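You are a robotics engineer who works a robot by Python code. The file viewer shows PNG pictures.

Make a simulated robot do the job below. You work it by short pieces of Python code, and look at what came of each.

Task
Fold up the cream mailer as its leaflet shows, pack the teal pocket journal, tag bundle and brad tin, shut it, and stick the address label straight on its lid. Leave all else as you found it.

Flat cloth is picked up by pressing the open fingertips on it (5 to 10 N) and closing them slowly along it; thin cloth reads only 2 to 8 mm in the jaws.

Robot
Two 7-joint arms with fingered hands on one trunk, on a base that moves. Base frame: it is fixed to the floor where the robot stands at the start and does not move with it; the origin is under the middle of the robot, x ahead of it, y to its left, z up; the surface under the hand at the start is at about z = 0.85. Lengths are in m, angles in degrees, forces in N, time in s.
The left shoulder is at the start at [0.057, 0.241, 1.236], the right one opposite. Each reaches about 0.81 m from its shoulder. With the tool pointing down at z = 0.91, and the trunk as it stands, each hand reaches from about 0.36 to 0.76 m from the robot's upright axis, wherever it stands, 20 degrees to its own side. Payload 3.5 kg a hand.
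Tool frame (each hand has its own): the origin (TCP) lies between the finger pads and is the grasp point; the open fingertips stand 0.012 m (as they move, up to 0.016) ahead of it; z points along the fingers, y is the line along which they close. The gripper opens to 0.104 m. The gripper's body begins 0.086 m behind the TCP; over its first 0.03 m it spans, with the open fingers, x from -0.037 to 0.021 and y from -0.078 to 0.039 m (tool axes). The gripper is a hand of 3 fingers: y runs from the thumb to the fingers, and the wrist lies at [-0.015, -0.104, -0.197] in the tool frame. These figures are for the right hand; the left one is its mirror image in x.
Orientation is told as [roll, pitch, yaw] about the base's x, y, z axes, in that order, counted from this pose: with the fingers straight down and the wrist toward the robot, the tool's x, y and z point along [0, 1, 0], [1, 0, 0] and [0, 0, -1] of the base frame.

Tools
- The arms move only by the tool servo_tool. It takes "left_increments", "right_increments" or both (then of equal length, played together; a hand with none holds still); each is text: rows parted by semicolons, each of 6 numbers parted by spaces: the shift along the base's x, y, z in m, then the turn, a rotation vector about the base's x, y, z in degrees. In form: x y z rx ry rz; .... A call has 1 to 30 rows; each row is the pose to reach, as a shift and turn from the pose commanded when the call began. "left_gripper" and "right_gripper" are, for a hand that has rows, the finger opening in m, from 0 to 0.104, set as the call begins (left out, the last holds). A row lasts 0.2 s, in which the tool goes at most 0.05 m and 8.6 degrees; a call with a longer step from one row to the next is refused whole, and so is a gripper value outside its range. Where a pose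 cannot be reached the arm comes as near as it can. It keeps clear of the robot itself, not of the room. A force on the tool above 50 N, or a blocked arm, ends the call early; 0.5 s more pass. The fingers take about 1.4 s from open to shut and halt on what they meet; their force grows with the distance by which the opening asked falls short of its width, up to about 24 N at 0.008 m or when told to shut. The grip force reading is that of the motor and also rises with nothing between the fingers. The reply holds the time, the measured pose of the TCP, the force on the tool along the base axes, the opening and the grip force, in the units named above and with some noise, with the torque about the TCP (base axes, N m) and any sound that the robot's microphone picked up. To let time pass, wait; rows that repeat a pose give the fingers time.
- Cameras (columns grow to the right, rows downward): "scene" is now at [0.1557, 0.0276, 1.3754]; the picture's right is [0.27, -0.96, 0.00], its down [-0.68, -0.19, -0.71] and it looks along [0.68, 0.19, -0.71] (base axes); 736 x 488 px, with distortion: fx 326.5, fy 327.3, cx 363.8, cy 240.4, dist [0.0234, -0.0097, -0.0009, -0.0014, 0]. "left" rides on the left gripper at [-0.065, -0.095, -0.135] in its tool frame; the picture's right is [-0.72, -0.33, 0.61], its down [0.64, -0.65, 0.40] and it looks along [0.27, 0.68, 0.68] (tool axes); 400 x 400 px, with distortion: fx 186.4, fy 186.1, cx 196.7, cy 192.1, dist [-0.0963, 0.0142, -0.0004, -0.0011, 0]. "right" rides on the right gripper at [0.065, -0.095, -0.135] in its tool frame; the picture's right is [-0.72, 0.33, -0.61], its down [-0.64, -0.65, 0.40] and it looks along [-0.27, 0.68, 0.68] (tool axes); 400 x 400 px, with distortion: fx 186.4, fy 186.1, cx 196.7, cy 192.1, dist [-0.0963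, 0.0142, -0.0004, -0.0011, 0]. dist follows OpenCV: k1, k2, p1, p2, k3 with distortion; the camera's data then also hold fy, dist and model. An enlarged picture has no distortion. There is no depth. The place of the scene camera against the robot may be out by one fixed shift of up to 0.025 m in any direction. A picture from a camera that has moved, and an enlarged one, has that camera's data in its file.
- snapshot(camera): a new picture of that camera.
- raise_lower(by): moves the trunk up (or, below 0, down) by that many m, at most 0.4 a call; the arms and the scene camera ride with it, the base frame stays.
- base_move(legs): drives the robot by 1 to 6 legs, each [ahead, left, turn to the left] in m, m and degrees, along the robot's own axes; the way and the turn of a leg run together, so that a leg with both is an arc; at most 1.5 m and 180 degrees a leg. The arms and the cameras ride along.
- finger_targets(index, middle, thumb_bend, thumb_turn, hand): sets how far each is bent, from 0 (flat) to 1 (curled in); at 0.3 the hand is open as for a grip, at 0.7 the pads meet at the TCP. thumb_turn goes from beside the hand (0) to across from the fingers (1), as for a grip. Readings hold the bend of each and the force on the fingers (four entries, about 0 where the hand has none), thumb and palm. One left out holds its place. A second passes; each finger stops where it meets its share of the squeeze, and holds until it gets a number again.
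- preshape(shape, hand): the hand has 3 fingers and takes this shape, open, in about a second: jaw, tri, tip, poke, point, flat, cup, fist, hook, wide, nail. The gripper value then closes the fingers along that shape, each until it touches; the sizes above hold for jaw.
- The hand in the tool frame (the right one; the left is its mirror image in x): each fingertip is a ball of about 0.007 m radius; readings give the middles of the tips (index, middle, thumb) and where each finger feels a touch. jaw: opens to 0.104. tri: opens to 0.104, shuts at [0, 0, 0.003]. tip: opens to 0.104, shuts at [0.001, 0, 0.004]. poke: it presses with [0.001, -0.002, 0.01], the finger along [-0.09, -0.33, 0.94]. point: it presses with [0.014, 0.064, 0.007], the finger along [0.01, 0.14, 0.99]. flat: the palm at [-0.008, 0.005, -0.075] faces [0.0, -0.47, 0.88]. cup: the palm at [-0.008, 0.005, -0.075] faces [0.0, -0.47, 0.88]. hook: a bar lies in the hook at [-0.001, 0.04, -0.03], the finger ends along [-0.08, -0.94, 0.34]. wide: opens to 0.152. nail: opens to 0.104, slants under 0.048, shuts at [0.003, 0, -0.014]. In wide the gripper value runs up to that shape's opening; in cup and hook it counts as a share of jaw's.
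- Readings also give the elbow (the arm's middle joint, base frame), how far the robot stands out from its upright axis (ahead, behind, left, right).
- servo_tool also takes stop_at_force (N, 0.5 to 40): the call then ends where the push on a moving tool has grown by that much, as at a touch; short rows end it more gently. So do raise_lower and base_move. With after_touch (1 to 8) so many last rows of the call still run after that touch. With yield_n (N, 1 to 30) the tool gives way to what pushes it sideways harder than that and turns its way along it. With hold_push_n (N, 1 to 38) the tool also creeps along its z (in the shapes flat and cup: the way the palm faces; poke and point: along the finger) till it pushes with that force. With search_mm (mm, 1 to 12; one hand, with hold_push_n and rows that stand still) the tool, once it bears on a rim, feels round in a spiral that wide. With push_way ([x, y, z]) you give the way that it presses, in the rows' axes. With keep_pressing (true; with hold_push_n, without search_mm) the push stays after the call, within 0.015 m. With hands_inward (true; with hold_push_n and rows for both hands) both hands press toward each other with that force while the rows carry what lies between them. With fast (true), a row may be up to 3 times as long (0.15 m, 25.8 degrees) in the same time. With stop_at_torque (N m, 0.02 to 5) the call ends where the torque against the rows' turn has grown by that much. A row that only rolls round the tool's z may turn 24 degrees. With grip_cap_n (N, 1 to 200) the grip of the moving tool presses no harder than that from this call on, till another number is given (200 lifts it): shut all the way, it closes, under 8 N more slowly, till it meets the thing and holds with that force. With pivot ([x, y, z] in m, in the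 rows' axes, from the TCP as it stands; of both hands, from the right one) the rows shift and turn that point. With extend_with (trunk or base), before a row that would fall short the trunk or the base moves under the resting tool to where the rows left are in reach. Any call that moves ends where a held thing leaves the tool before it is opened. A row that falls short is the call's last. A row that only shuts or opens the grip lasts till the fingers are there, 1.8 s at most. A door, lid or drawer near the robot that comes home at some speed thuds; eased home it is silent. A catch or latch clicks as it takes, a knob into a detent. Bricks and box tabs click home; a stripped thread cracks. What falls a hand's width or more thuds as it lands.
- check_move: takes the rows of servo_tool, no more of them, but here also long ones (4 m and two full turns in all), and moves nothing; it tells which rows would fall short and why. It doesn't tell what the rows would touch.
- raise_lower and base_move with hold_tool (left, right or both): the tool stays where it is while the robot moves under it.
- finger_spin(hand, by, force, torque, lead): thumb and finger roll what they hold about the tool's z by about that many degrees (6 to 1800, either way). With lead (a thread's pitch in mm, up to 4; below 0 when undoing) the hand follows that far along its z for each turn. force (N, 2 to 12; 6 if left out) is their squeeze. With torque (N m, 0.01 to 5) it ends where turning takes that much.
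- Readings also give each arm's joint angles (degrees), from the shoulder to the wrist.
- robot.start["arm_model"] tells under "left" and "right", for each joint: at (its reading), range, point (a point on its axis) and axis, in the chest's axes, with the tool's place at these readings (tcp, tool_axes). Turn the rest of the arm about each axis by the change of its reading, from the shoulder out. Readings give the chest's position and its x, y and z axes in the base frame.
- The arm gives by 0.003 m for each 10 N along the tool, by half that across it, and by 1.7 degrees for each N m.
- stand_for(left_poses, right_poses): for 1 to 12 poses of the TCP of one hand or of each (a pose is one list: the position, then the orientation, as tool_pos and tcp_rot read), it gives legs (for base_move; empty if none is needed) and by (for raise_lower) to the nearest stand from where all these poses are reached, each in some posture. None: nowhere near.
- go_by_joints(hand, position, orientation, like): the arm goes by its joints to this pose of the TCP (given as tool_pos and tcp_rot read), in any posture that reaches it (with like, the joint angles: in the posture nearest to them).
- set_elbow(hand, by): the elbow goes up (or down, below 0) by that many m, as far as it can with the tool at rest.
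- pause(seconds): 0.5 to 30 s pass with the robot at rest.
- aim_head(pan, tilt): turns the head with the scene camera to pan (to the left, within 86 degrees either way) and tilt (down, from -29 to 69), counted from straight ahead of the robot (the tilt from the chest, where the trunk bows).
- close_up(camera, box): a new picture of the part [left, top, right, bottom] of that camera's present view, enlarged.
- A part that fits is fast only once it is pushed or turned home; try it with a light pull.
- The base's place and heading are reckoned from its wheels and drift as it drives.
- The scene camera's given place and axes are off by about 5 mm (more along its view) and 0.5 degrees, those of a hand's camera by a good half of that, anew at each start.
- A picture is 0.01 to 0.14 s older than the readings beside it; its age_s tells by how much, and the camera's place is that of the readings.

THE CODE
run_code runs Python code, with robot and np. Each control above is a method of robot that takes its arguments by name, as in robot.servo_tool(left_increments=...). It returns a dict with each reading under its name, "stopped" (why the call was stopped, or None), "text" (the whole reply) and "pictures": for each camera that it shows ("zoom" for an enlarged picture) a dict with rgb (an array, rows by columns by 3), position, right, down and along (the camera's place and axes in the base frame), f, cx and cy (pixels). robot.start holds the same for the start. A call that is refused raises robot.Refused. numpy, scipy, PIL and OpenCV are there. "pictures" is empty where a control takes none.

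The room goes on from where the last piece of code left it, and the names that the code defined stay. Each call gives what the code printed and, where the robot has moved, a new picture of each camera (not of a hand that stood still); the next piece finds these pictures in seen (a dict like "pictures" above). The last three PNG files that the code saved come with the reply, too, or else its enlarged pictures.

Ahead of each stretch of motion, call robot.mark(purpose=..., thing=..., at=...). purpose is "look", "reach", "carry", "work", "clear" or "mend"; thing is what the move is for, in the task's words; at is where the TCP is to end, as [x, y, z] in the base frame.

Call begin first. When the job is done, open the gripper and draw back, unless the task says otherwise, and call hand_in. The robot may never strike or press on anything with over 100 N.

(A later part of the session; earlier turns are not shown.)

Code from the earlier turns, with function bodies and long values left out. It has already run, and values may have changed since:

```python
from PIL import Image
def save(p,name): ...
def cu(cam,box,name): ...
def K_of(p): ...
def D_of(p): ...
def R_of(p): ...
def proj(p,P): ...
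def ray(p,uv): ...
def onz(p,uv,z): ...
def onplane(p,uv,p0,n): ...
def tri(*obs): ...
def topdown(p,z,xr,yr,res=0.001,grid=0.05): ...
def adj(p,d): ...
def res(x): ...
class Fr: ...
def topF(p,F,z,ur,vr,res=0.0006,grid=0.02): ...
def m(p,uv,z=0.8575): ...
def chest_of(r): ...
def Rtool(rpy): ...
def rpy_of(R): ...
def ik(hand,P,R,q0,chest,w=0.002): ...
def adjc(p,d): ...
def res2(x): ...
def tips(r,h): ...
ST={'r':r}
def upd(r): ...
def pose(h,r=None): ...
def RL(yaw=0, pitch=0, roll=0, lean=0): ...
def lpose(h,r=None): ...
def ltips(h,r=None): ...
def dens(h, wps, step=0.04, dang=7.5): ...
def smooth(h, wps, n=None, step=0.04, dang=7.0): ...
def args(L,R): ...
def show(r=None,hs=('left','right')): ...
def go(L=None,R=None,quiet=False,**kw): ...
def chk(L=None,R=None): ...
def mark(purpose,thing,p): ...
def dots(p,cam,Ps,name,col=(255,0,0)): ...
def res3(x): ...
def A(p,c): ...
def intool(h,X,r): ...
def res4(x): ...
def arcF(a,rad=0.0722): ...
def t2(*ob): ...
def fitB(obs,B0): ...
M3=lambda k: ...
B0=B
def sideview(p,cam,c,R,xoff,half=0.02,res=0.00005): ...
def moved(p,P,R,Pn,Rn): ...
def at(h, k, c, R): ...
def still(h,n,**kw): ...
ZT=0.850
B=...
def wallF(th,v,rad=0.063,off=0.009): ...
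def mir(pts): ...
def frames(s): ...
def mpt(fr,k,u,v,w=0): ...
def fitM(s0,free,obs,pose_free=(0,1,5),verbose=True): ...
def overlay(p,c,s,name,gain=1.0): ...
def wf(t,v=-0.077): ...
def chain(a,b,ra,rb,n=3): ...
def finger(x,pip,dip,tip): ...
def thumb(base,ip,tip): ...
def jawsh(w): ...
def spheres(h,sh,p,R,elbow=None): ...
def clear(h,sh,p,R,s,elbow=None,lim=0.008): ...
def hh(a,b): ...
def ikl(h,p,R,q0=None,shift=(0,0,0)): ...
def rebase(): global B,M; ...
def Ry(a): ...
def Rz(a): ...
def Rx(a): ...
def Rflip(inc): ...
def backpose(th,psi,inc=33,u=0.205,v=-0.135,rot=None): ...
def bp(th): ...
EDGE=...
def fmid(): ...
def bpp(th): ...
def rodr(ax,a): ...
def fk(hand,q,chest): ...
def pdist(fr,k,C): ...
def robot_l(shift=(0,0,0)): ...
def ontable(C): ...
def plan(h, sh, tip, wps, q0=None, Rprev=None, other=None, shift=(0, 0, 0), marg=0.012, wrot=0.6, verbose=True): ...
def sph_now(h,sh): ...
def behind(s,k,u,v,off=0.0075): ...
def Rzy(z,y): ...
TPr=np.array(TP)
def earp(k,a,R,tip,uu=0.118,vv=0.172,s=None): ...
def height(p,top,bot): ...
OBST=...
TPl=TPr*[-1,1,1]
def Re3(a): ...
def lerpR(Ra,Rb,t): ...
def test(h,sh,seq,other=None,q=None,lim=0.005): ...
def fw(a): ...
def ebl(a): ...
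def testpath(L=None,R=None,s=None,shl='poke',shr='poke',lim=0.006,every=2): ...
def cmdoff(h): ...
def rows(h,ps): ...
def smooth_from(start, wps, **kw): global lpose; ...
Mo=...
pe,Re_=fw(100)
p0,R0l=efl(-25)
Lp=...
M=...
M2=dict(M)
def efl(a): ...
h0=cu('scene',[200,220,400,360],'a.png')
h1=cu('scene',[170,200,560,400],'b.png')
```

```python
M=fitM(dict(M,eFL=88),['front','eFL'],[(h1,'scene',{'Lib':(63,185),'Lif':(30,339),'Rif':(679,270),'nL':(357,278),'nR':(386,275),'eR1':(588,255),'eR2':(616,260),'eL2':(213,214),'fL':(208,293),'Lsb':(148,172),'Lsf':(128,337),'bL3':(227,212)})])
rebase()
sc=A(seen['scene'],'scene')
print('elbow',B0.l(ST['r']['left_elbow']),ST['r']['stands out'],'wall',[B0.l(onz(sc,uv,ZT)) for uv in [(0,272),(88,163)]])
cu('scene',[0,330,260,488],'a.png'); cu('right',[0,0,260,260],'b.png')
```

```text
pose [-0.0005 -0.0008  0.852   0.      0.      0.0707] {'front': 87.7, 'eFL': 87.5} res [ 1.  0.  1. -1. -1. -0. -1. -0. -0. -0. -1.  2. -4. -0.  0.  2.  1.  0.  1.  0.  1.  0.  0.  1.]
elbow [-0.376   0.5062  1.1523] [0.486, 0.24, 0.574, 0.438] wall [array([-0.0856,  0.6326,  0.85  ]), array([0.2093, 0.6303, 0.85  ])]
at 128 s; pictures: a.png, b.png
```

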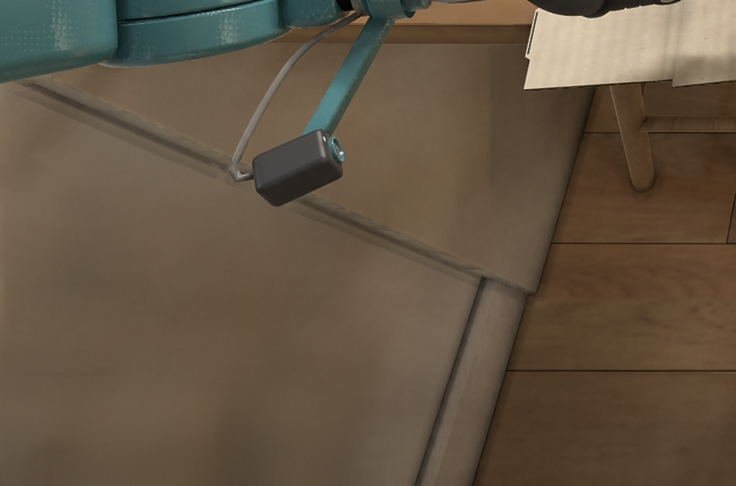

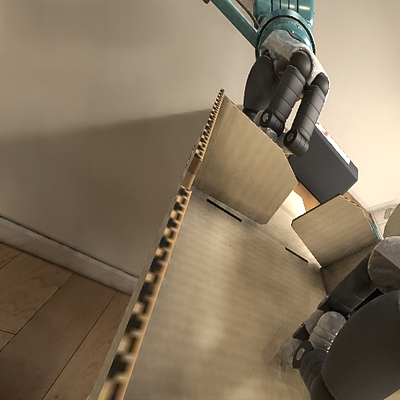

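```python
WALL=[(B0.w([u,0.635+0.3,z]),0.3) for u in np.arange(-0.6,0.3,0.1) for z in (0.8,0.95,1.1)]
OBST+=WALL
def sside(sd,al,be,s=None): return dict(s or M,**{'side'+sd:al,'spine'+sd:be/2,'in'+sd:be/2})
def s1pose(sd,al,be,u,w=0.025,dv=0.0,dz=0.0,yaw=None,pit=None):
    sg=1 if sd=='L' else -1
    R=RL(-sg*(np.interp(al,[0,50],[68,85]) if yaw is None else yaw),np.interp(al+be,[0,60,135],[-45,-28,-8]) if pit is None else pit)
    c=behind(sside(sd,al,be),'in'+sd,u,sg*0.259)+[0,dv,dz]
    return c-R@np.array([0,-(w/2+0.0075),0.003]),R
S1P=[(2,2,-0.06),(8,8,-0.06),(16,13,-0.054),(26,15,-0.042),(37,16,-0.03),(48,16,-0.02),(59,16,-0.012),(70,16,-0.01),(80,17,-0.01),(89,19,-0.01),(91,30,-0.01),(91,42,-0.01),(91,48,-0.01)]
Rh=RL(65,-12); ph=np.array([0.015,-0.05,0.8595])-Rh@TPr
qh,e,ea,elh=ikl('right',ph,Rh); orr=spheres('right','poke',ph,Rh,elh); print(clear('right','poke',ph,Rh,dict(M,back=88),elh,0.015))
q=test('left',jawsh(0.025),[(s1pose('L',0,0,-0.06,dv=0.03,dz=-0.003),M)]+[(s1pose('L',*a),sside('L',a[0],a[1])) for a in S1P[::2]],orr)
def s2pose(sd,al,be,u=0.0,d=0.05,w=None,pit=None,extra=0.0):
    sg=1 if sd=='L' else -1
    c=behind(sside(sd,al,be),'in'+sd,u,sg*(0.2005+d),0.0075+extra)
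    pt=np.interp(be,[30,90,120,150,180],[-30,-25,-14,-7,-4]) if pit is None else pit
    R=RL(-sg*90,pt)
    if w is None: w=0.056 if be<=90 else (0.1215+0.0075-sg*c[1])/np.cos(np.radians(pt))-0.015
    return (c-R@np.array([sg*0.0025,w/2+0.0075,0.0035]),R),w
for al,be in [(56,28),(75,35),(90,45),(90,70),(90,90),(90,110),(90,130),(90,150),(90,165),(90,180)]:
    (p,R),w=s2pose('L',al,be); print(al,be,round(w,4),end=' '); q=test('left',jawsh(w),[((p,R),sside('L',al,be,dict(M,back=72 if be<80 else 87)))],orr,q)
```

```text
{'base': (0, 5), 'table': (2, 5)}
[-0.055  0.278  0.856] [ 37  76 -88  94  23  51  24] 0 {'table': (-18, 17)} hand (289, (5, 2)) obst (68, (30, 31))
[-0.056  0.248  0.866] [ 33  76 -80 101  21  43  26] 0 {'inL': (-7, 16), 'table': (-8, 17)} hand (259, (5, 2)) obst (68, (30, 28))
[-0.05   0.239  0.909] [ 39  81 -77 110   2  34  48] 0 {'inL': (-3, 16)} hand (247, (5, 2)) obst (64, (30, 28))
[-0.027  0.21   0.954] [ 56  78 -78 114 -29  34  86] 0 {'inL': (0, 17)} hand (216, (11, 0)) obst (68, (30, 31))
[-0.011  0.167  0.985] [ 71  71 -83 115 -49  36 112] 0 {'inL': (0, 17)} hand (175, (11, 0)) obst (82, (30, 31))
[-0.008  0.117  0.998] [  91   61 -100  118  -63   30  135] 0 {'inL': (0, 17)} hand (129, (11, 0)) obst (113, (30, 34))
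[-0.008  0.076  0.992] [ 108   47 -120  117  -67   21  150] 0 {'inL': (0, 17)} hand (88, (11, 18)) obst (172, (30, 34))
[-0.008  0.058  0.981] [ 116   37 -131  115  -62   15  151] 0 {'inL': (0, 17)} hand (68, (11, 0)) obst (224, (30, 34))
56 28 0.056 [-0.003  0.21   0.952] [ 71  71 -91 101 -25  47  81] 0 {'inL': (0, 11)} hand (199, (11, 0)) obst (81, (23, 20))
75 35 0.056 [-0.003  0.163  0.964] [ 68  66 -85 105 -34  41  92] 0 {'inL': (0, 11)} hand (154, (11, 0)) obst (90, (30, 31))
90 45 0.056 [-0.003  0.121  0.958] [ 68  61 -84 107 -41  36 100] 0 {'inL': (0, 11)} hand (112, (11, 0)) obst (105, (30, 34))
90 70 0.056 [-0.003  0.106  0.942] [ 68  57 -85 106 -47  33 105] 0 {'inL': (0, 11)} hand (94, (11, 0)) obst (114, (30, 34))
90 90 0.056 [-0.003  0.099  0.926] [ 67  55 -86 105 -51  32 107] 0 {'eFL': (2, 17), 'sideL': (1, 17), 'inL': (0, 11)} hand (86, (11, 1)) obst (115, (23, 4))
90 110 0.0523 [-0.003  0.098  0.912] [ 73  53 -93 105 -62  31 120] 0 {'eFL': (1, 17), 'sideL': (0, 17), 'inL': (0, 11)} hand (84, (10, 1)) obst (129, (30, 34))
90 130 0.0448 [-0.003  0.1    0.899] [ 77  50 -97 105 -72  32 131] 0 {'eFL': (1, 17), 'sideL': (0, 17), 'inL': (0, 11)} hand (83, (8, 0)) obst (138, (30, 34))
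90 150 0.033 [-0.003  0.106  0.887] [ 77  49 -97 105 -79  35 138] 0 {'eFL': (1, 17), 'sideL': (0, 17), 'inL': (0, 11)} hand (87, (8, 1)) obst (143, (30, 34))
90 165 0.0218 [-0.003  0.111  0.881] [ 74  49 -94 105 -82  38 139] 0 {'eFL': (1, 17), 'sideL': (0, 17), 'inL': (0, 11)} hand (94, (8, 1)) obst (142, (30, 34))
90 180 0.0091 [-0.003  0.117  0.877] [ 72  49 -91 105 -85  40 140] 0 {'eFL': (1, 17), 'eBL': (1, 11), 'sideL': (0, 17), 'inL': (0, 5)} hand (102, (8, 2)) obst (140, (30, 34))
at 128 s; pictures: none, as the robot has not moved
```

```python
q=test('left',jawsh(0.025),[(s1pose('L',0,0,-0.06,dv=0.03,dz=-0.003),M)]+[(s1pose('L',*a),sside('L',a[0],a[1])) for a in S1P[::3]],orr,[0,40,0,100,130,-60,-90])
pl,Rl0=lpose('left'); p0,R0l=s1pose('L',0,0,-0.062,dv=0.032,dz=-0.003)
pw=p0+[-0.045,0.02,0.055]
Lp=smooth('left',[(pl+[-0.02,0.05,0.025],Rl0),(pw,R0l)])
chk(L=Lp+[(p0,R0l)]+[s1pose('L',*a) for a in S1P[::2]]+[s2pose('L',*a)[0] for a in [(56,28),(90,45),(90,90),(90,130),(90,180)]])
print(pw,clear('left',jawsh(0.104),pw,R0l,M,lim=0.03))
```

```text
[-0.055  0.278  0.856] [-13  28  18  94 115 -74 -95] 0 {'table': (-18, 17)} hand (289, (5, 2)) obst (86, (20, 20))
[-0.056  0.248  0.866] [-13  25  17 101 109 -73 -89] 0 {'inL': (-7, 16), 'table': (-8, 17)} hand (259, (5, 2)) obst (82, (22, 20))
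[-0.039  0.227  0.932] [ -5  39   9 113 104 -70 -68] 0 {'inL': (-1, 16)} hand (234, (5, 1)) obst (85, (22, 20))
[-0.011  0.167  0.985] [ 22  46 -14 115  97 -70 -49] 0 {'inL': (0, 17)} hand (175, (11, 0)) obst (142, (30, 31))
[-0.008  0.092  0.997] [ 42  41 -36 117  83 -68 -28] 0 {'inL': (0, 17)} hand (106, (11, 18)) obst (165, (30, 34))
[-0.008  0.058  0.981] [ 53  38 -51 115  77 -67 -19] 0 {'inL': (0, 17)} hand (68, (11, 0)) obst (165, (29, 20))
every row is in reach
left fingertips at the last pose, as now bent (base frame): [[0.458, 0.132, 0.874], [0.463, 0.144, 0.924], [0.451, 0.135, 0.918]]
[-0.1025  0.2999  0.9108] {'table': (9, 17)}
at 128 s; pictures: scene
```

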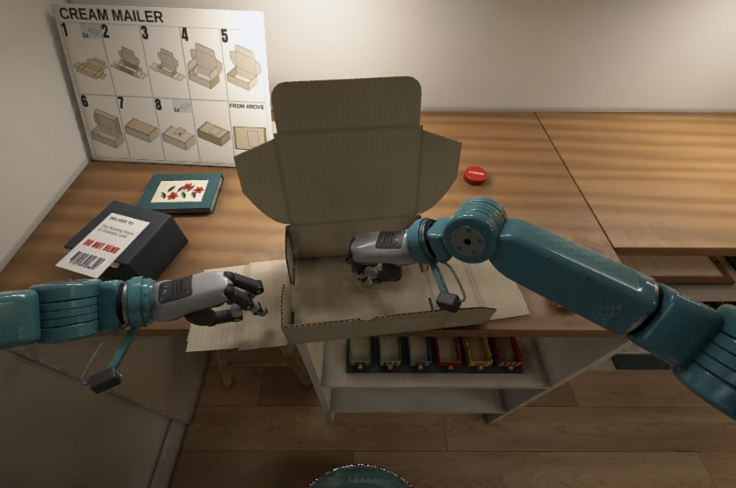

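```python
pr,Rr0=lpose('right')
Rp=smooth('right',[(pr+[0,0,0.012],Rr0),(ph+[0,0,0.012],Rh),(ph+[0,0,0.003],Rh)],n=len(Lp))
mark('reach','cream mailer',p0)
go(Lp,Rp)
upd(robot.preshape(shape='jaw',hand='left'))
r=still('right',5,hold_push_n=13,push_way=[0,0,-1],keep_pressing=True)
r=go(L=smooth('left',[(p0+[-0.012,0.012,0.02],R0l),(p0,R0l)],n=6),left_gripper=0.025); print(ltips('left'),r['left_fingertips'])
h0=cu('scene',[130,240,330,380],'a.png'); h1=cu('left',[130,130,300,300],'b.png')
```

```text
t 129.6 stopped None []
  left [-0.1016  0.3006  0.911 ] rpy [  0.2 -45.  -68. ] F [ 0.5  0.5 -0.3] w 0.0 ff [0.0, 0.1, 0.0, 0.1, 0.0, 0.1] q [  53.   90. -107.  108.   25.   52.   20.]
  right [ 0.0157 -0.0542  0.8633] rpy [  0.1 -11.6  64.9] F [ 0.5 -0.1  0.2] w 0.0 ff [0.1, 0.1, 0.0, 0.0, 0.0, 0.0] q [ 47.  36. -62. 100.  71. -46. -26.]
t 131.8 stopped None []
  right [ 0.0154 -0.0524  0.8617] rpy [  0.  -12.2  64.8] F [-0.6 -0.8 11.9] w 0.0 ff [12.4, 0.1, 0.0, 0.1, 0.0, 0.0] q [ 46.  36. -62.  99.  72. -45. -27.]
t 133.6 stopped None []
  left [-0.0575  0.2786  0.8555] rpy [  0.3 -44.9 -68. ] F [-0.1 -0.4  1.3] w 0.0258 ff [0.0, 0.0, 0.0, 0.0, 0.0, 0.0] q [  54.   75. -110.   94.   31.   54.   18.]
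[[-0.0572  0.262   0.8653]
 [-0.0413  0.2684  0.8661]
 [-0.062   0.2901  0.8393]] [[-0.006, 0.0179, 0.004], [0.0112, 0.0185, 0.0036], [0.0001, -0.0201, 0.0028]]
at 134 s; pictures: scene, right, left, a.png, b.png
```

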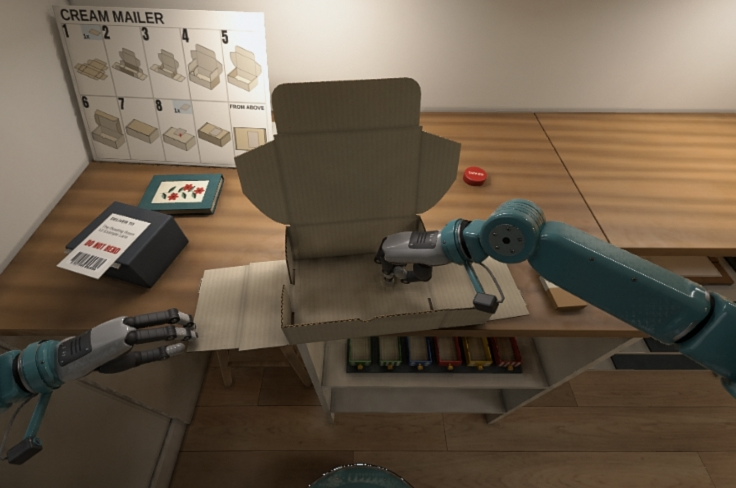

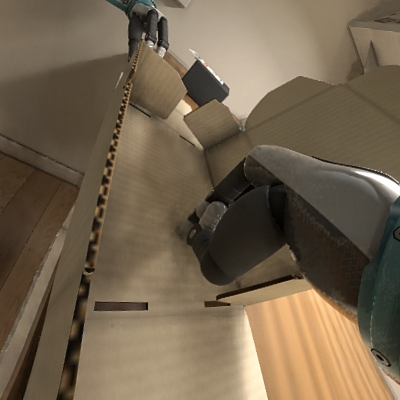

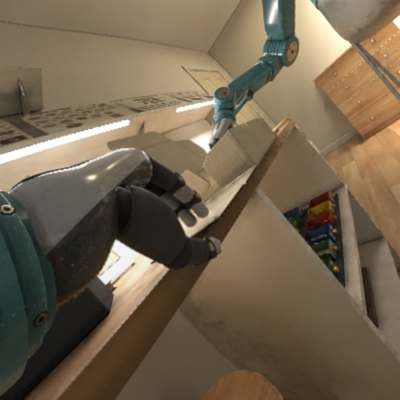

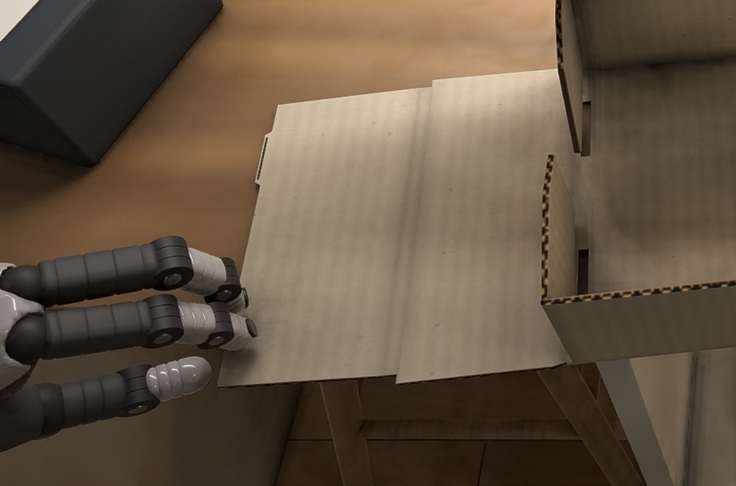

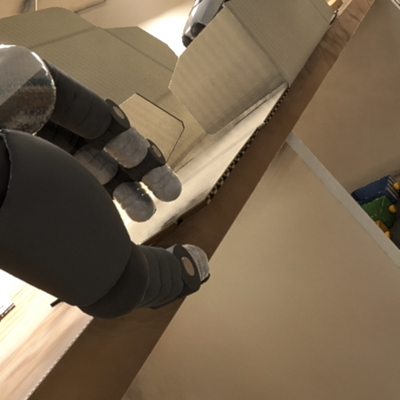

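```python
mark('work','cream mailer',s1pose('L',*S1P[-1])[0])
Lp=[s1pose('L',0,0,-0.061,dv=0.018,dz=-0.003),s1pose('L',0,0,-0.061,dv=0.004,dz=-0.003)]+[s1pose('L',*a) for a in S1P[:9]]
Lp=dens('left',Lp)
r=go(L=Lp); show(); print(ltips('left'))
h0=cu('scene',[130,180,430,380],'a.png'); h1=cu('right',[60,0,300,240],'b.png')
```

```text
t 136.3 stopped None []
  left [-0.0081  0.1169  0.9969] rpy [ -0.1 -18.  -84.8] F [0.2 0.3 0. ] w 0.0241 ff [0.1, 0.2, 0.0, 0.0, 0.8, 0.2] q [ 115.   55. -130.  117.  -32.   19.  110.]
t 136.3 stopped None []
  left [-0.0081  0.1169  0.9969] rpy [ -0.1 -18.  -84.8] F [0.2 0.3 0. ] w 0.0241 ff [0.1, 0.2, 0.0, 0.0, 0.8, 0.2] q [ 115.   55. -130.  117.  -32.   19.  110.]
  right [ 0.0149 -0.0533  0.8628] rpy [  0.  -12.1  64.8] F [-2.5 -4.1 13.2] w 0.0 ff [13.2, 0.1, 0.1, 0.1, 0.0, 0.1] q [ 46.  36. -62.  99.  72. -45. -27.]
[[-0.0119  0.0961  0.9985]
 [ 0.0045  0.0977  0.9997]
 [-0.0097  0.1351  0.988 ]]
at 136 s; pictures: scene, left, a.png, b.png
```

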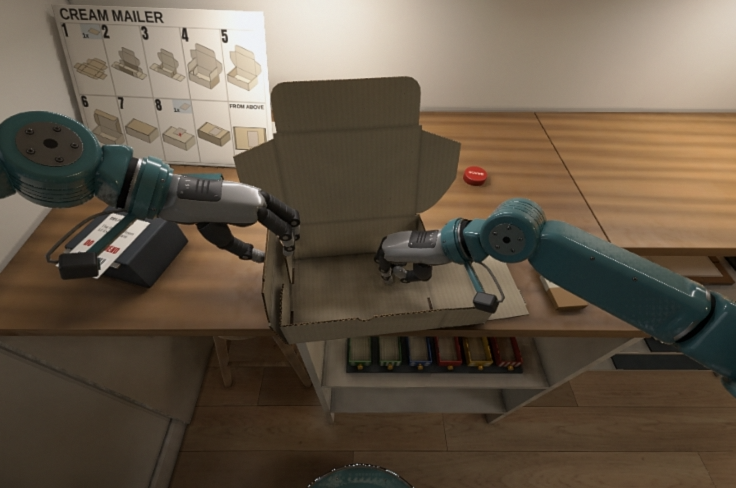

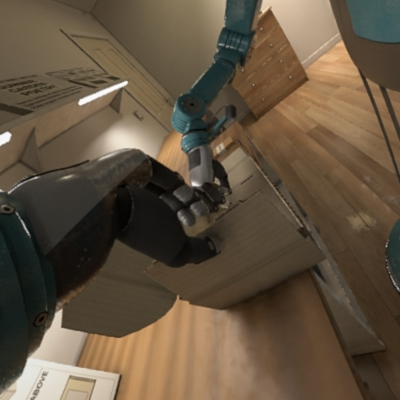

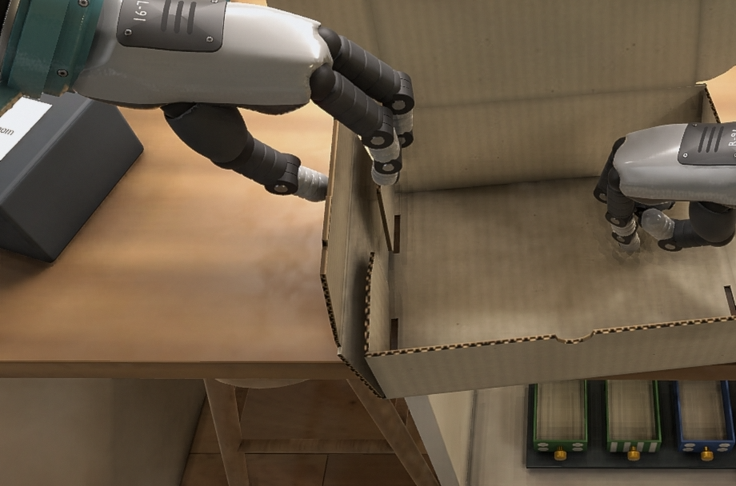

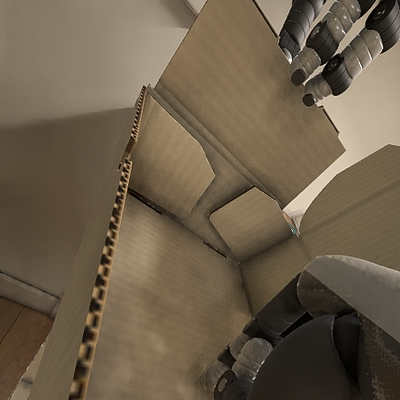

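```python
Lp=dens('left',[s1pose('L',*a) for a in [(88,20,-0.01),(91,32,-0.01),(91,46,-0.008),(91,58,-0.006),(91,64,-0.005),(91,64,-0.005)]])
testpath(Lp,shl=jawsh(0.025),s=sside('L',91,64))
r=go(L=Lp); show()
h0=cu('scene',[200,180,430,380],'a.png')
Lp=dens('left',[s1pose('L',*a,pit=-14,yaw=85) for a in [(88,52,-0.005),(76,44,-0.005),(64,39,-0.005),(54,35,-0.005)]])
p,R=Lp[-1]; Lp+=[(p+[0,0.006,0.016],R),(p+[0,0.016,0.028],R)]
r=go(L=Lp); print(ltips('left'))
h1=cu('scene',[170,180,430,380],'b.png'); h2=cu('right',[60,0,300,240],'c.png')
```

```text
4 {'L': {'inL': (0, 17)}}
5 {'L': {'inL': (0, 17)}}
rows 6 flags 2
t 138.0 stopped None []
  left [-0.0037  0.0474  0.9682] rpy [ -0.1  -8.  -85. ] F [-0.7  2.6  1.8] w 0.0244 ff [0.0, 0.0, 0.0, 0.1, 2.7, 0.0] q [ 120.   29. -139.  112.  -30.    8.  123.]
t 138.0 stopped None []
  left [-0.0037  0.0474  0.9682] rpy [ -0.1  -8.  -85. ] F [-0.7  2.6  1.8] w 0.0244 ff [0.0, 0.0, 0.0, 0.1, 2.7, 0.0] q [ 120.   29. -139.  112.  -30.    8.  123.]
  right [ 0.016  -0.0533  0.8628] rpy [  0.  -12.1  64.8] F [-0.7 -3.6 12.3] w 0.0 ff [12.6, 0.1, 0.0, 0.1, 0.1, 0.0] q [ 46.  36. -62.  99.  72. -45. -27.]
t 139.8 stopped None []
  left [-0.0038  0.1725  1.0121] rpy [  0.1 -14.1 -84.9] F [ 0.2 -0.1 -0.3] w 0.0268 ff [0.1, 0.1, 0.1, 0.0, 0.1, 0.0] q [ 116.   64. -126.  117.  -44.   32.  119.]
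[[-0.0076  0.1516  1.0123]
 [ 0.0087  0.1531  1.0135]
 [-0.0041  0.1914  1.0042]]
at 140 s; pictures: scene, left, a.png, b.png, c.png
```

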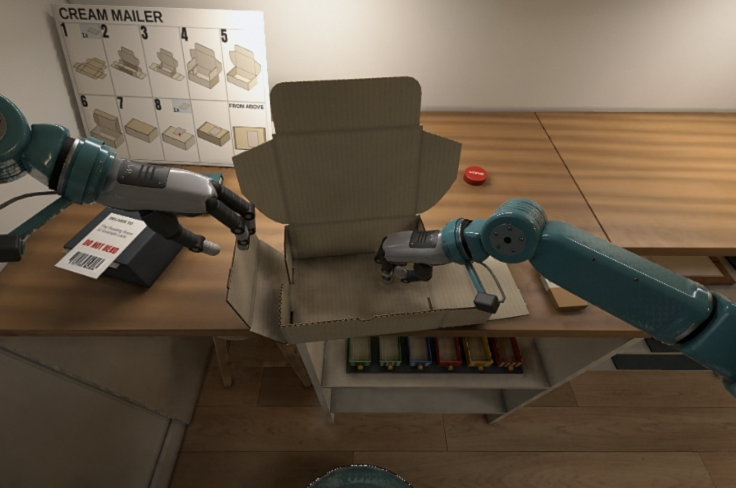

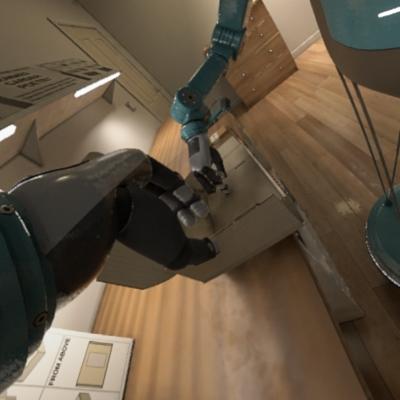

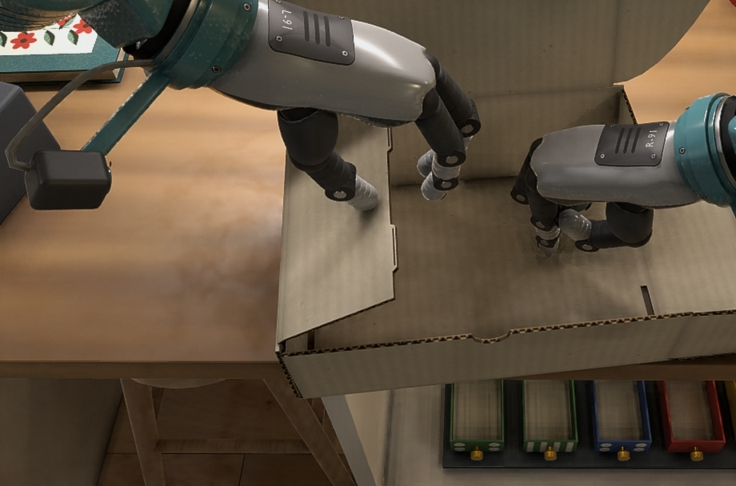

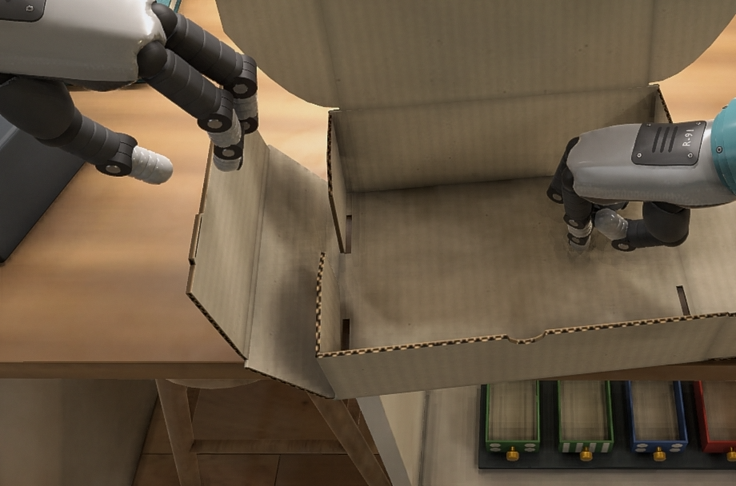

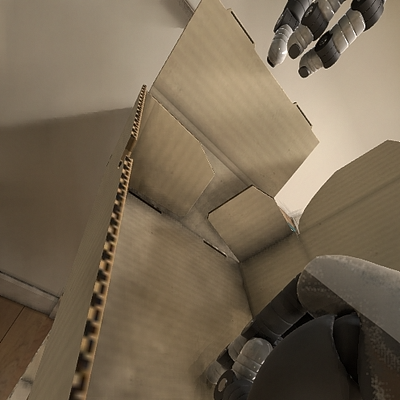

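```python
M=fitM(sside('L',55,36),['sideL','spineL','inL','front'],[(h1,'scene',{'Lif':(187,292),'Lsf':(245,365),'fL':(317,355),'nL':(506,336),'nR':(545,333),'bL3':(343,252),'kL':(331,111)}),(h2,'right',{'Lib':(319,141),'LSb':(215,247)}),(seen['scene'],'scene',{'Rif':(528,314),'Rd1':(461,143),'Ld1':(233,157)})])
overlay(h1,'scene',M,'a.png'); overlay(h2,'right',M,'b.png')
rebase()
al0,be0=M['sideL'],M['spineL']+M['inL']
pl,Rl0=lpose('left'); (p0,R0l),w=s2pose('L',al0,be0,extra=0.008)
Lp=smooth('left',[(pl+[0,0.045,0.002],lerpR(Rl0,R0l,0.5)),(p0+[0,0.008,0.025],R0l),(p0,R0l)],n=7)
testpath(Lp,shl=jawsh(0.056),every=1)
chk(L=Lp+[s2pose('L',*a)[0] for a in [(75,42),(90,50),(90,90),(90,130),(90,180)]])
```

```text
pose [ 0.0015  0.0012  0.852   0.      0.     -0.348 ] {'sideL': 57.4, 'spineL': 25.2, 'inL': -0.2, 'front': 86.5} res [ 0.  0.  1.  0. -0. -0.  0.  0. -0. -0. -1. -3. -1. -0. -4.  2. -2.  3.  0.  0.  1.  2. -0.  1.]
rows 7 flags 0
every row is in reach
left fingertips at the last pose, as now bent (base frame): [[0.467, 0.115, 0.873], [0.482, 0.123, 0.873], [0.453, 0.153, 0.872]]
at 140 s; pictures: scene, a.png, b.png
```

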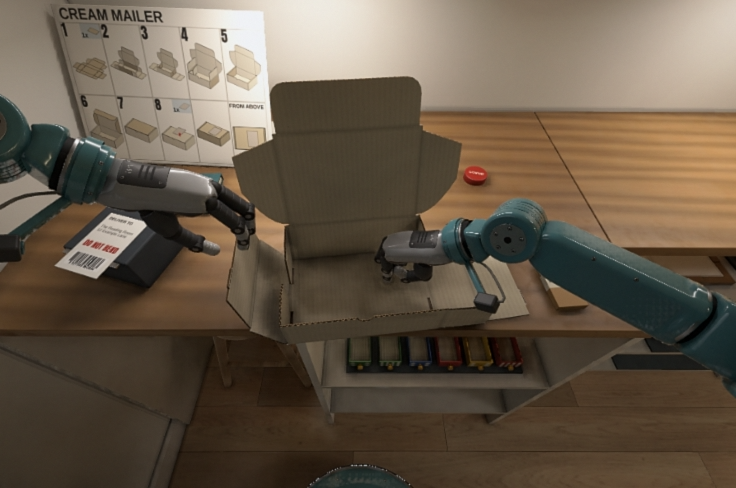

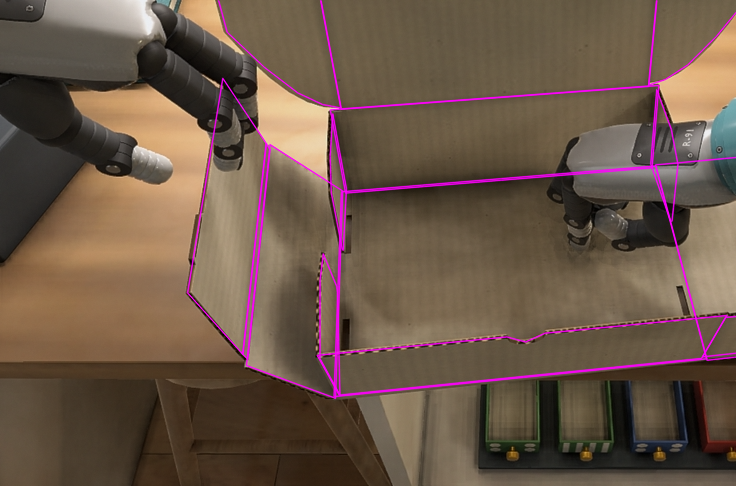

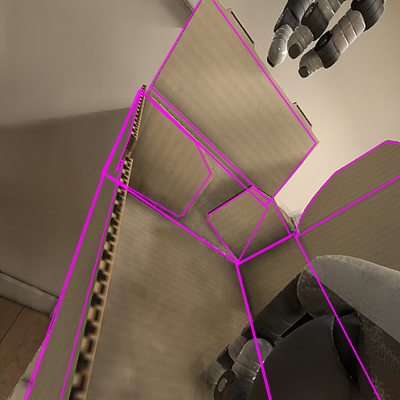

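```python
mark('work','cream mailer',s2pose('L',90,180)[0][0])
seq=[(60,27),(68,33),(77,39),(86,45),(90,54),(90,66),(90,78),(90,88),(90,92),(90,92)]
r=go(L=dens('left',Lp+[s2pose('L',*a,w=0.056)[0] for a in seq]),left_gripper=0.056); show(); print(ltips('left'))
h0=cu('scene',[200,180,430,380],'a.png'); h2=cu('right',[60,20,300,300],'c.png'); h1=cu('left',[120,100,340,320],'b.png')
```

```text
t 143.7 stopped None []
  left [-0.0004  0.1004  0.9276] rpy [  0.1 -25.2 -90.1] F [-0.1  4.3 11. ] w 0.0558 ff [0.0, 10.8, 0.1, 0.0, 0.1, 0.0] q [  89.   52. -116.  103.  -17.   25.   80.]
t 143.7 stopped None []
  left [-0.0004  0.1004  0.9276] rpy [  0.1 -25.2 -90.1] F [-0.1  4.3 11. ] w 0.0558 ff [0.0, 10.8, 0.1, 0.0, 0.1, 0.0] q [  89.   52. -116.  103.  -17.   25.   80.]
  right [ 0.0166 -0.0535  0.8619] rpy [ -0.2 -12.5  64.9] F [ 3.3  1.2 13.1] w 0.0 ff [13.3, 0.0, 0.1, 0.0, 0.0, 0.1] q [ 46.  36. -62.  99.  72. -44. -27.]
[[-0.0057  0.0668  0.9388]
 [ 0.0104  0.0662  0.939 ]
 [ 0.001   0.133   0.9105]]
at 144 s; pictures: scene, right, left, a.png, c.png, b.png
```

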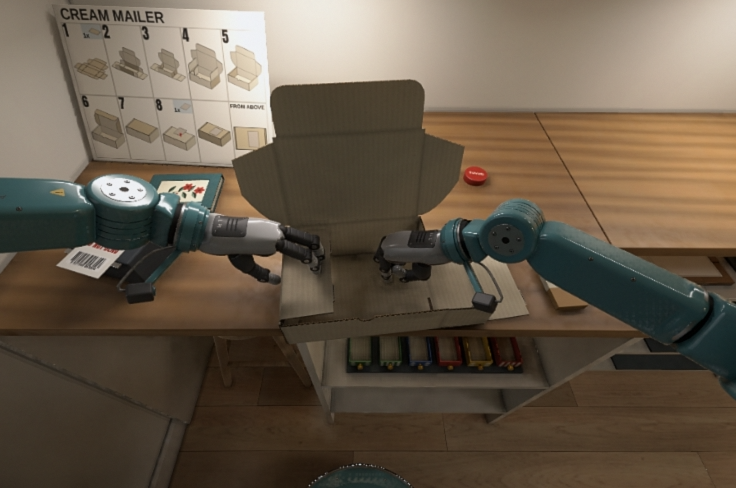

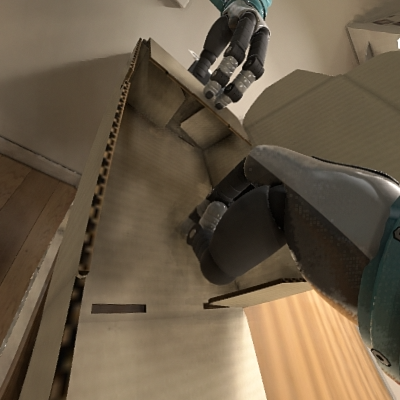

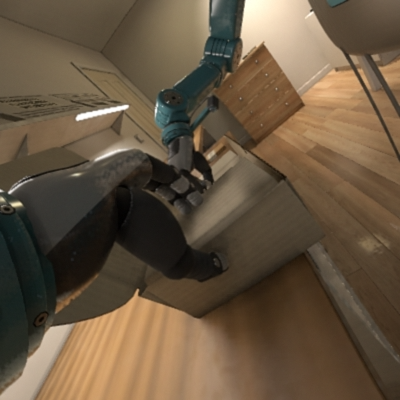

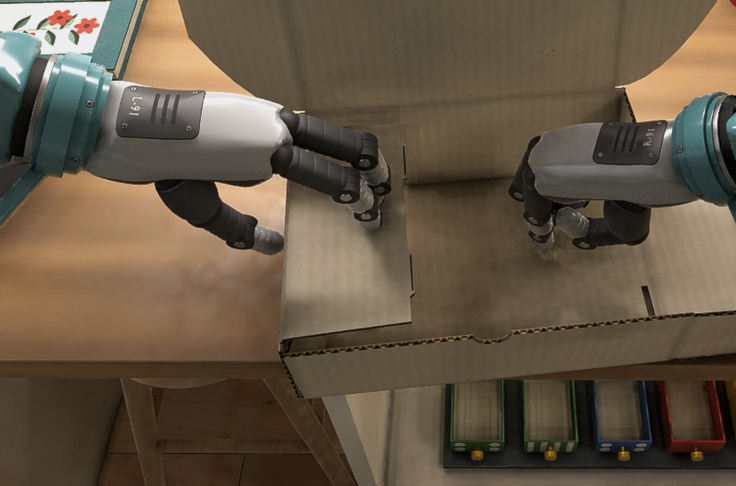

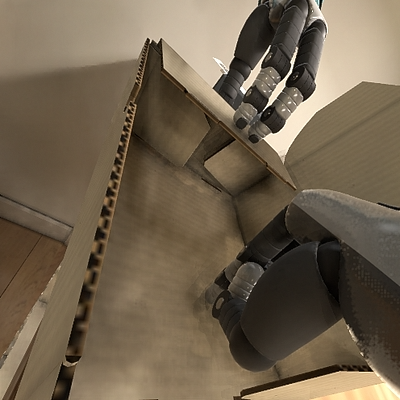

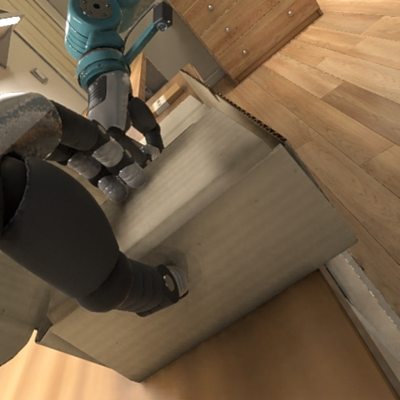

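```python
def cug(cam,box,name,g=1.0,gam=1.0):
    p=robot.close_up(camera=cam,box=box)['pictures']['zoom']; im=np.clip(255*(np.asarray(p['rgb'])/255.0*g)**gam,0,255).astype('uint8')
    im=Image.fromarray(im)
    if im.size[0]<700: im=im.resize((im.size[0]*2,im.size[1]*2),Image.BICUBIC)
    im.save(name); return p
h2=cug('right',[120,35,260,175],'a.png',1.6)
h0=cug('scene',[265,215,365,345],'b.png',1.5)
h1=cug('left',[120,220,260,330],'c.png',1.5)
print(ST['r'].get('left_touch'),ST['r']['left_fingertips'])
```

```text
[None, [0.0098, 0.0363, 0.0117], None] [[-0.0052, 0.0352, 0.0042], [0.0109, 0.0358, 0.0043], [0.0014, -0.0368, 0.0016]]
at 144 s; pictures: a.png, b.png, c.png
```

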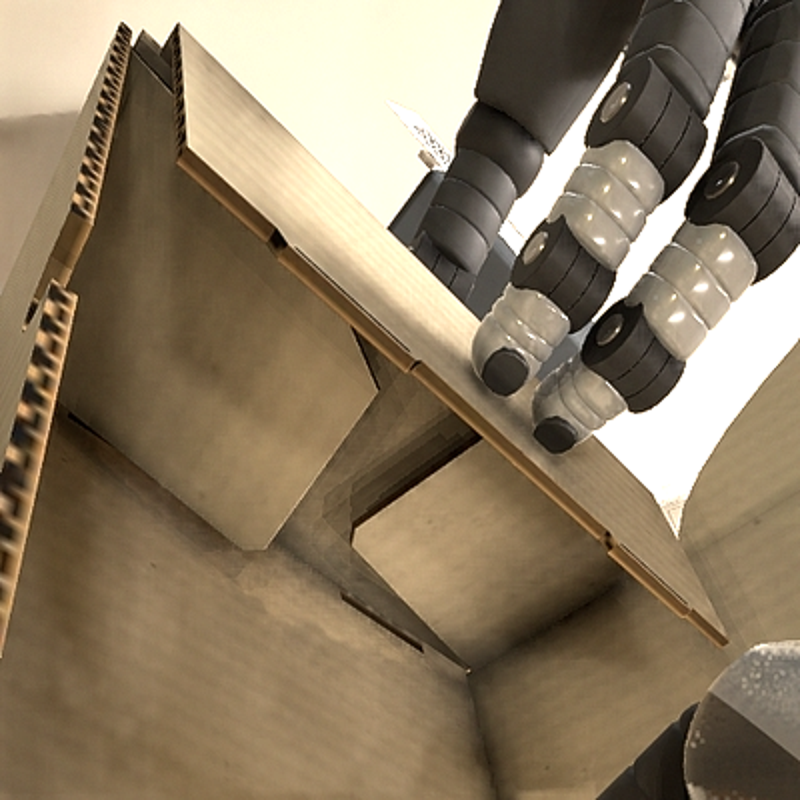

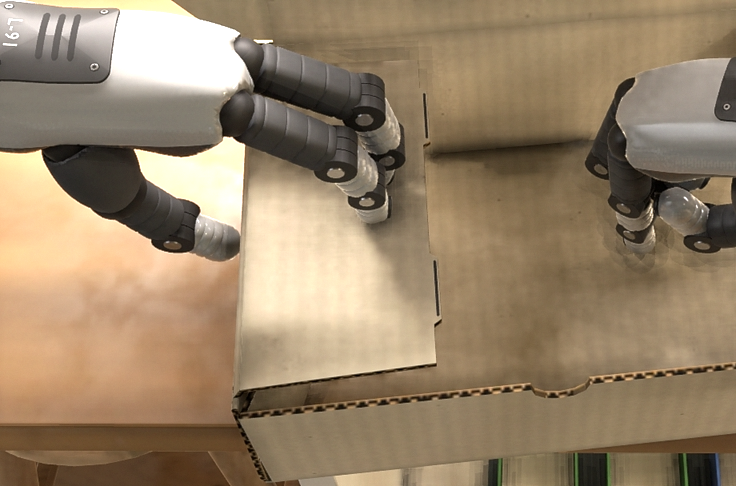

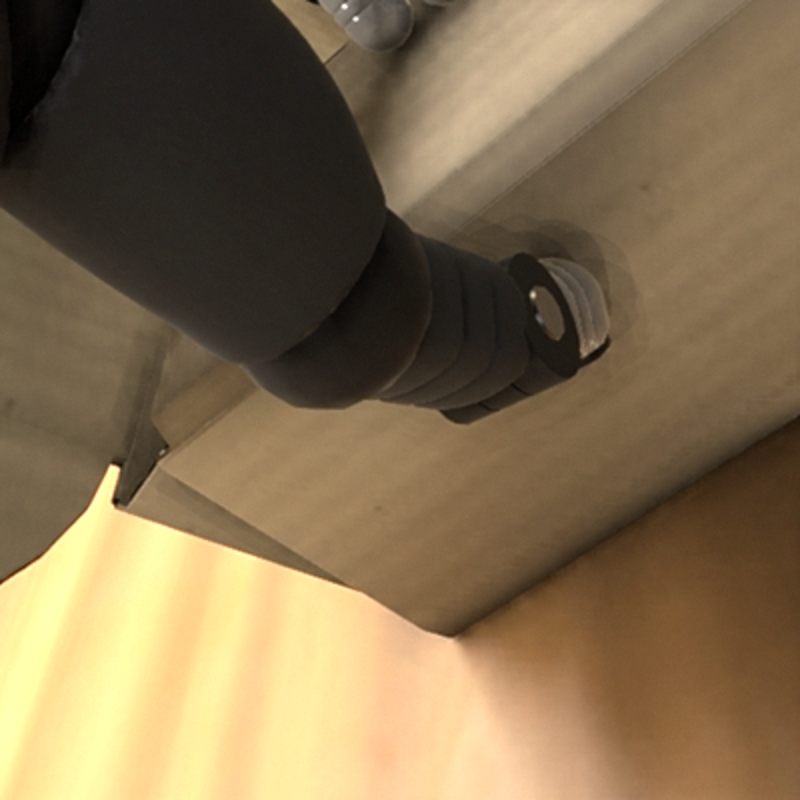

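```python
hs=cu('scene',[195,60,565,385],'b.png')
p,R=lpose('left'); ST['raw']=True
mark('mend','cream mailer',p+[0,0.001,0.008])
r=go(L=[(p+[0,0.001,z],R) for z in (0.004,0.008,0.009,0.009)]); ST['raw']=False
hs=cu('scene',[195,60,565,385],'b.png'); h2=cug('right',[180,230,330,330],'a.png',1.4); h3=cug('right',[120,35,260,175],'c.png',1.6)
```

```text
t 145.1 stopped None []
  left [-0.0008  0.1003  0.9326] rpy [  0.  -24.5 -90. ] F [ 1.3 -0.1  0.9] w 0.0559 ff [0.0, 1.4, 0.0, 0.0, 0.0, 0.1] q [  92.   52. -117.  104.  -17.   25.   82.]
at 145 s; pictures: scene, left, b.png, a.png, c.png
```

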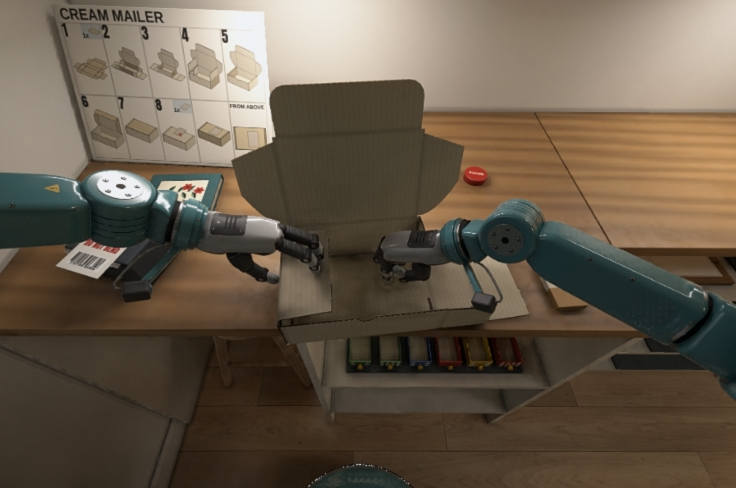

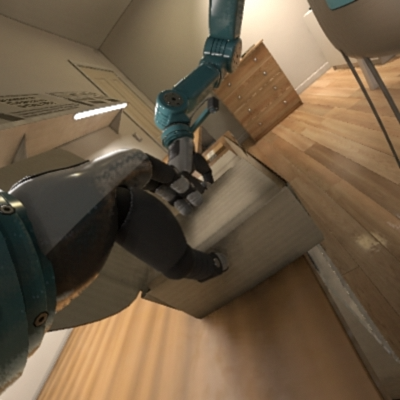

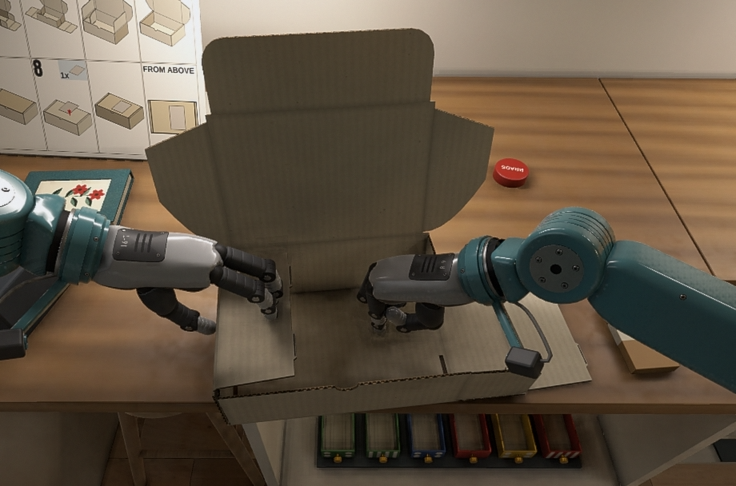

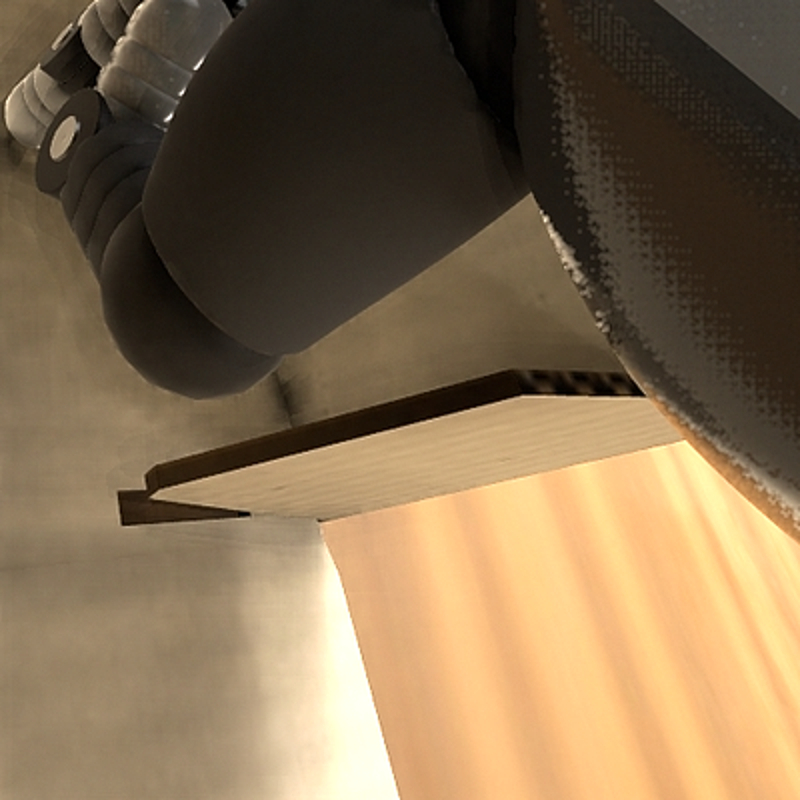

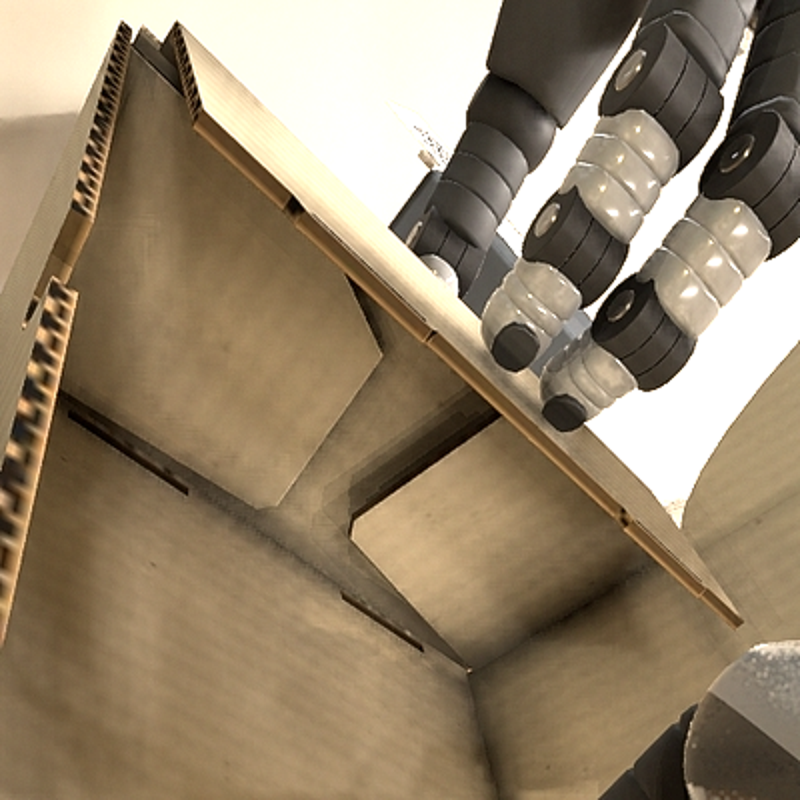

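```python
M=sside('L',89,82)
M=fitM(M,['back','lid','eBR','eBL','sideL','spineL','front'],[(hs,'scene',{'lTL':(206,123),'lTR':(434,102),'Rd1':(494,128),'Ld1':(146,150),'Rif':(591,380),'Lif':('x',0) if 0 else (293,375),'fL':(216,399),'nL':(333,387),'kR':(428,233)}),(h2,'right',{'bR2':(255,186),'bR3':(73,237)}),(h3,'right',{'bL3':(177,260),'LSb':(191,311),'LSf':(64,226)})])
overlay(hs,'scene',M,'a.png',1.3); rebase()
def earpin(b,w,up=0.0):
    s=dict(M,back=b); c=mpt(frames(s),'eBR',0.124,-0.170,-0.001)+[0,0,up]
    R=RL(84,-5,0,lean=-(b-72)*0.6); return c-R@np.array([0,0,0.003]),R
ol=sph_now('left',jawsh(0.056))
test('right',jawsh(0.035),[(earpin(M['back'],0.035,0.06),M),(earpin(M['back'],0.035),M)],ol,lim=0.015)
test('right',jawsh(0.002),[(earpin(b,0.0),dict(M,back=b)) for b in (80,90)],ol,lim=0.015)
print(clear('right',jawsh(0.104),*earpin(M['back'],0.035,0.055),M,lim=0.02), clear('left',jawsh(0.056),*lpose('left'),dict(M,back=90),lim=0.02))
```

```text
pose [-0.0003  0.0012  0.852   0.      0.     -0.0405] {'back': 73.6, 'lid': 3.0, 'eBR': 89.8, 'eBL': 99.0, 'sideL': 89.6, 'spineL': 43.0, 'front': 86.3} res [ 0. -6.  1.  3. -2.  2.  0. -0. -2.  1.  0. -0.  1. -0.  0.  0. -1.  1. -1.  2.  3. -2. -0.  0. -3. -0. -0.  2.]
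[ 0.041 -0.118  0.972] [ 66  38 -60  91  96 -70 -48] 0 {} hand (136, (2, 8)) obst (197, (17, 3))
[ 0.041 -0.118  0.912] [ 61  36 -62  86  95 -65 -55] 0 {} hand (130, (2, 11)) obst (168, (24, 1))
[ 0.035 -0.118  0.907] [ 56  38 -59  91  90 -63 -54] 0 {'eBR': (-1, 11)} hand (137, (2, 11)) obst (159, (24, 1))
[ 0.026 -0.118  0.899] [ 52  41 -59  98  85 -57 -54] 0 {'eBR': (-1, 11)} hand (136, (2, 11)) obst (145, (24, 1))
{} {'eFL': (5, 17), 'eBL': (19, 17), 'sideL': (1, 17), 'spineL': (4, 17), 'inL': (0, 11)}
at 145 s; pictures: a.png
```

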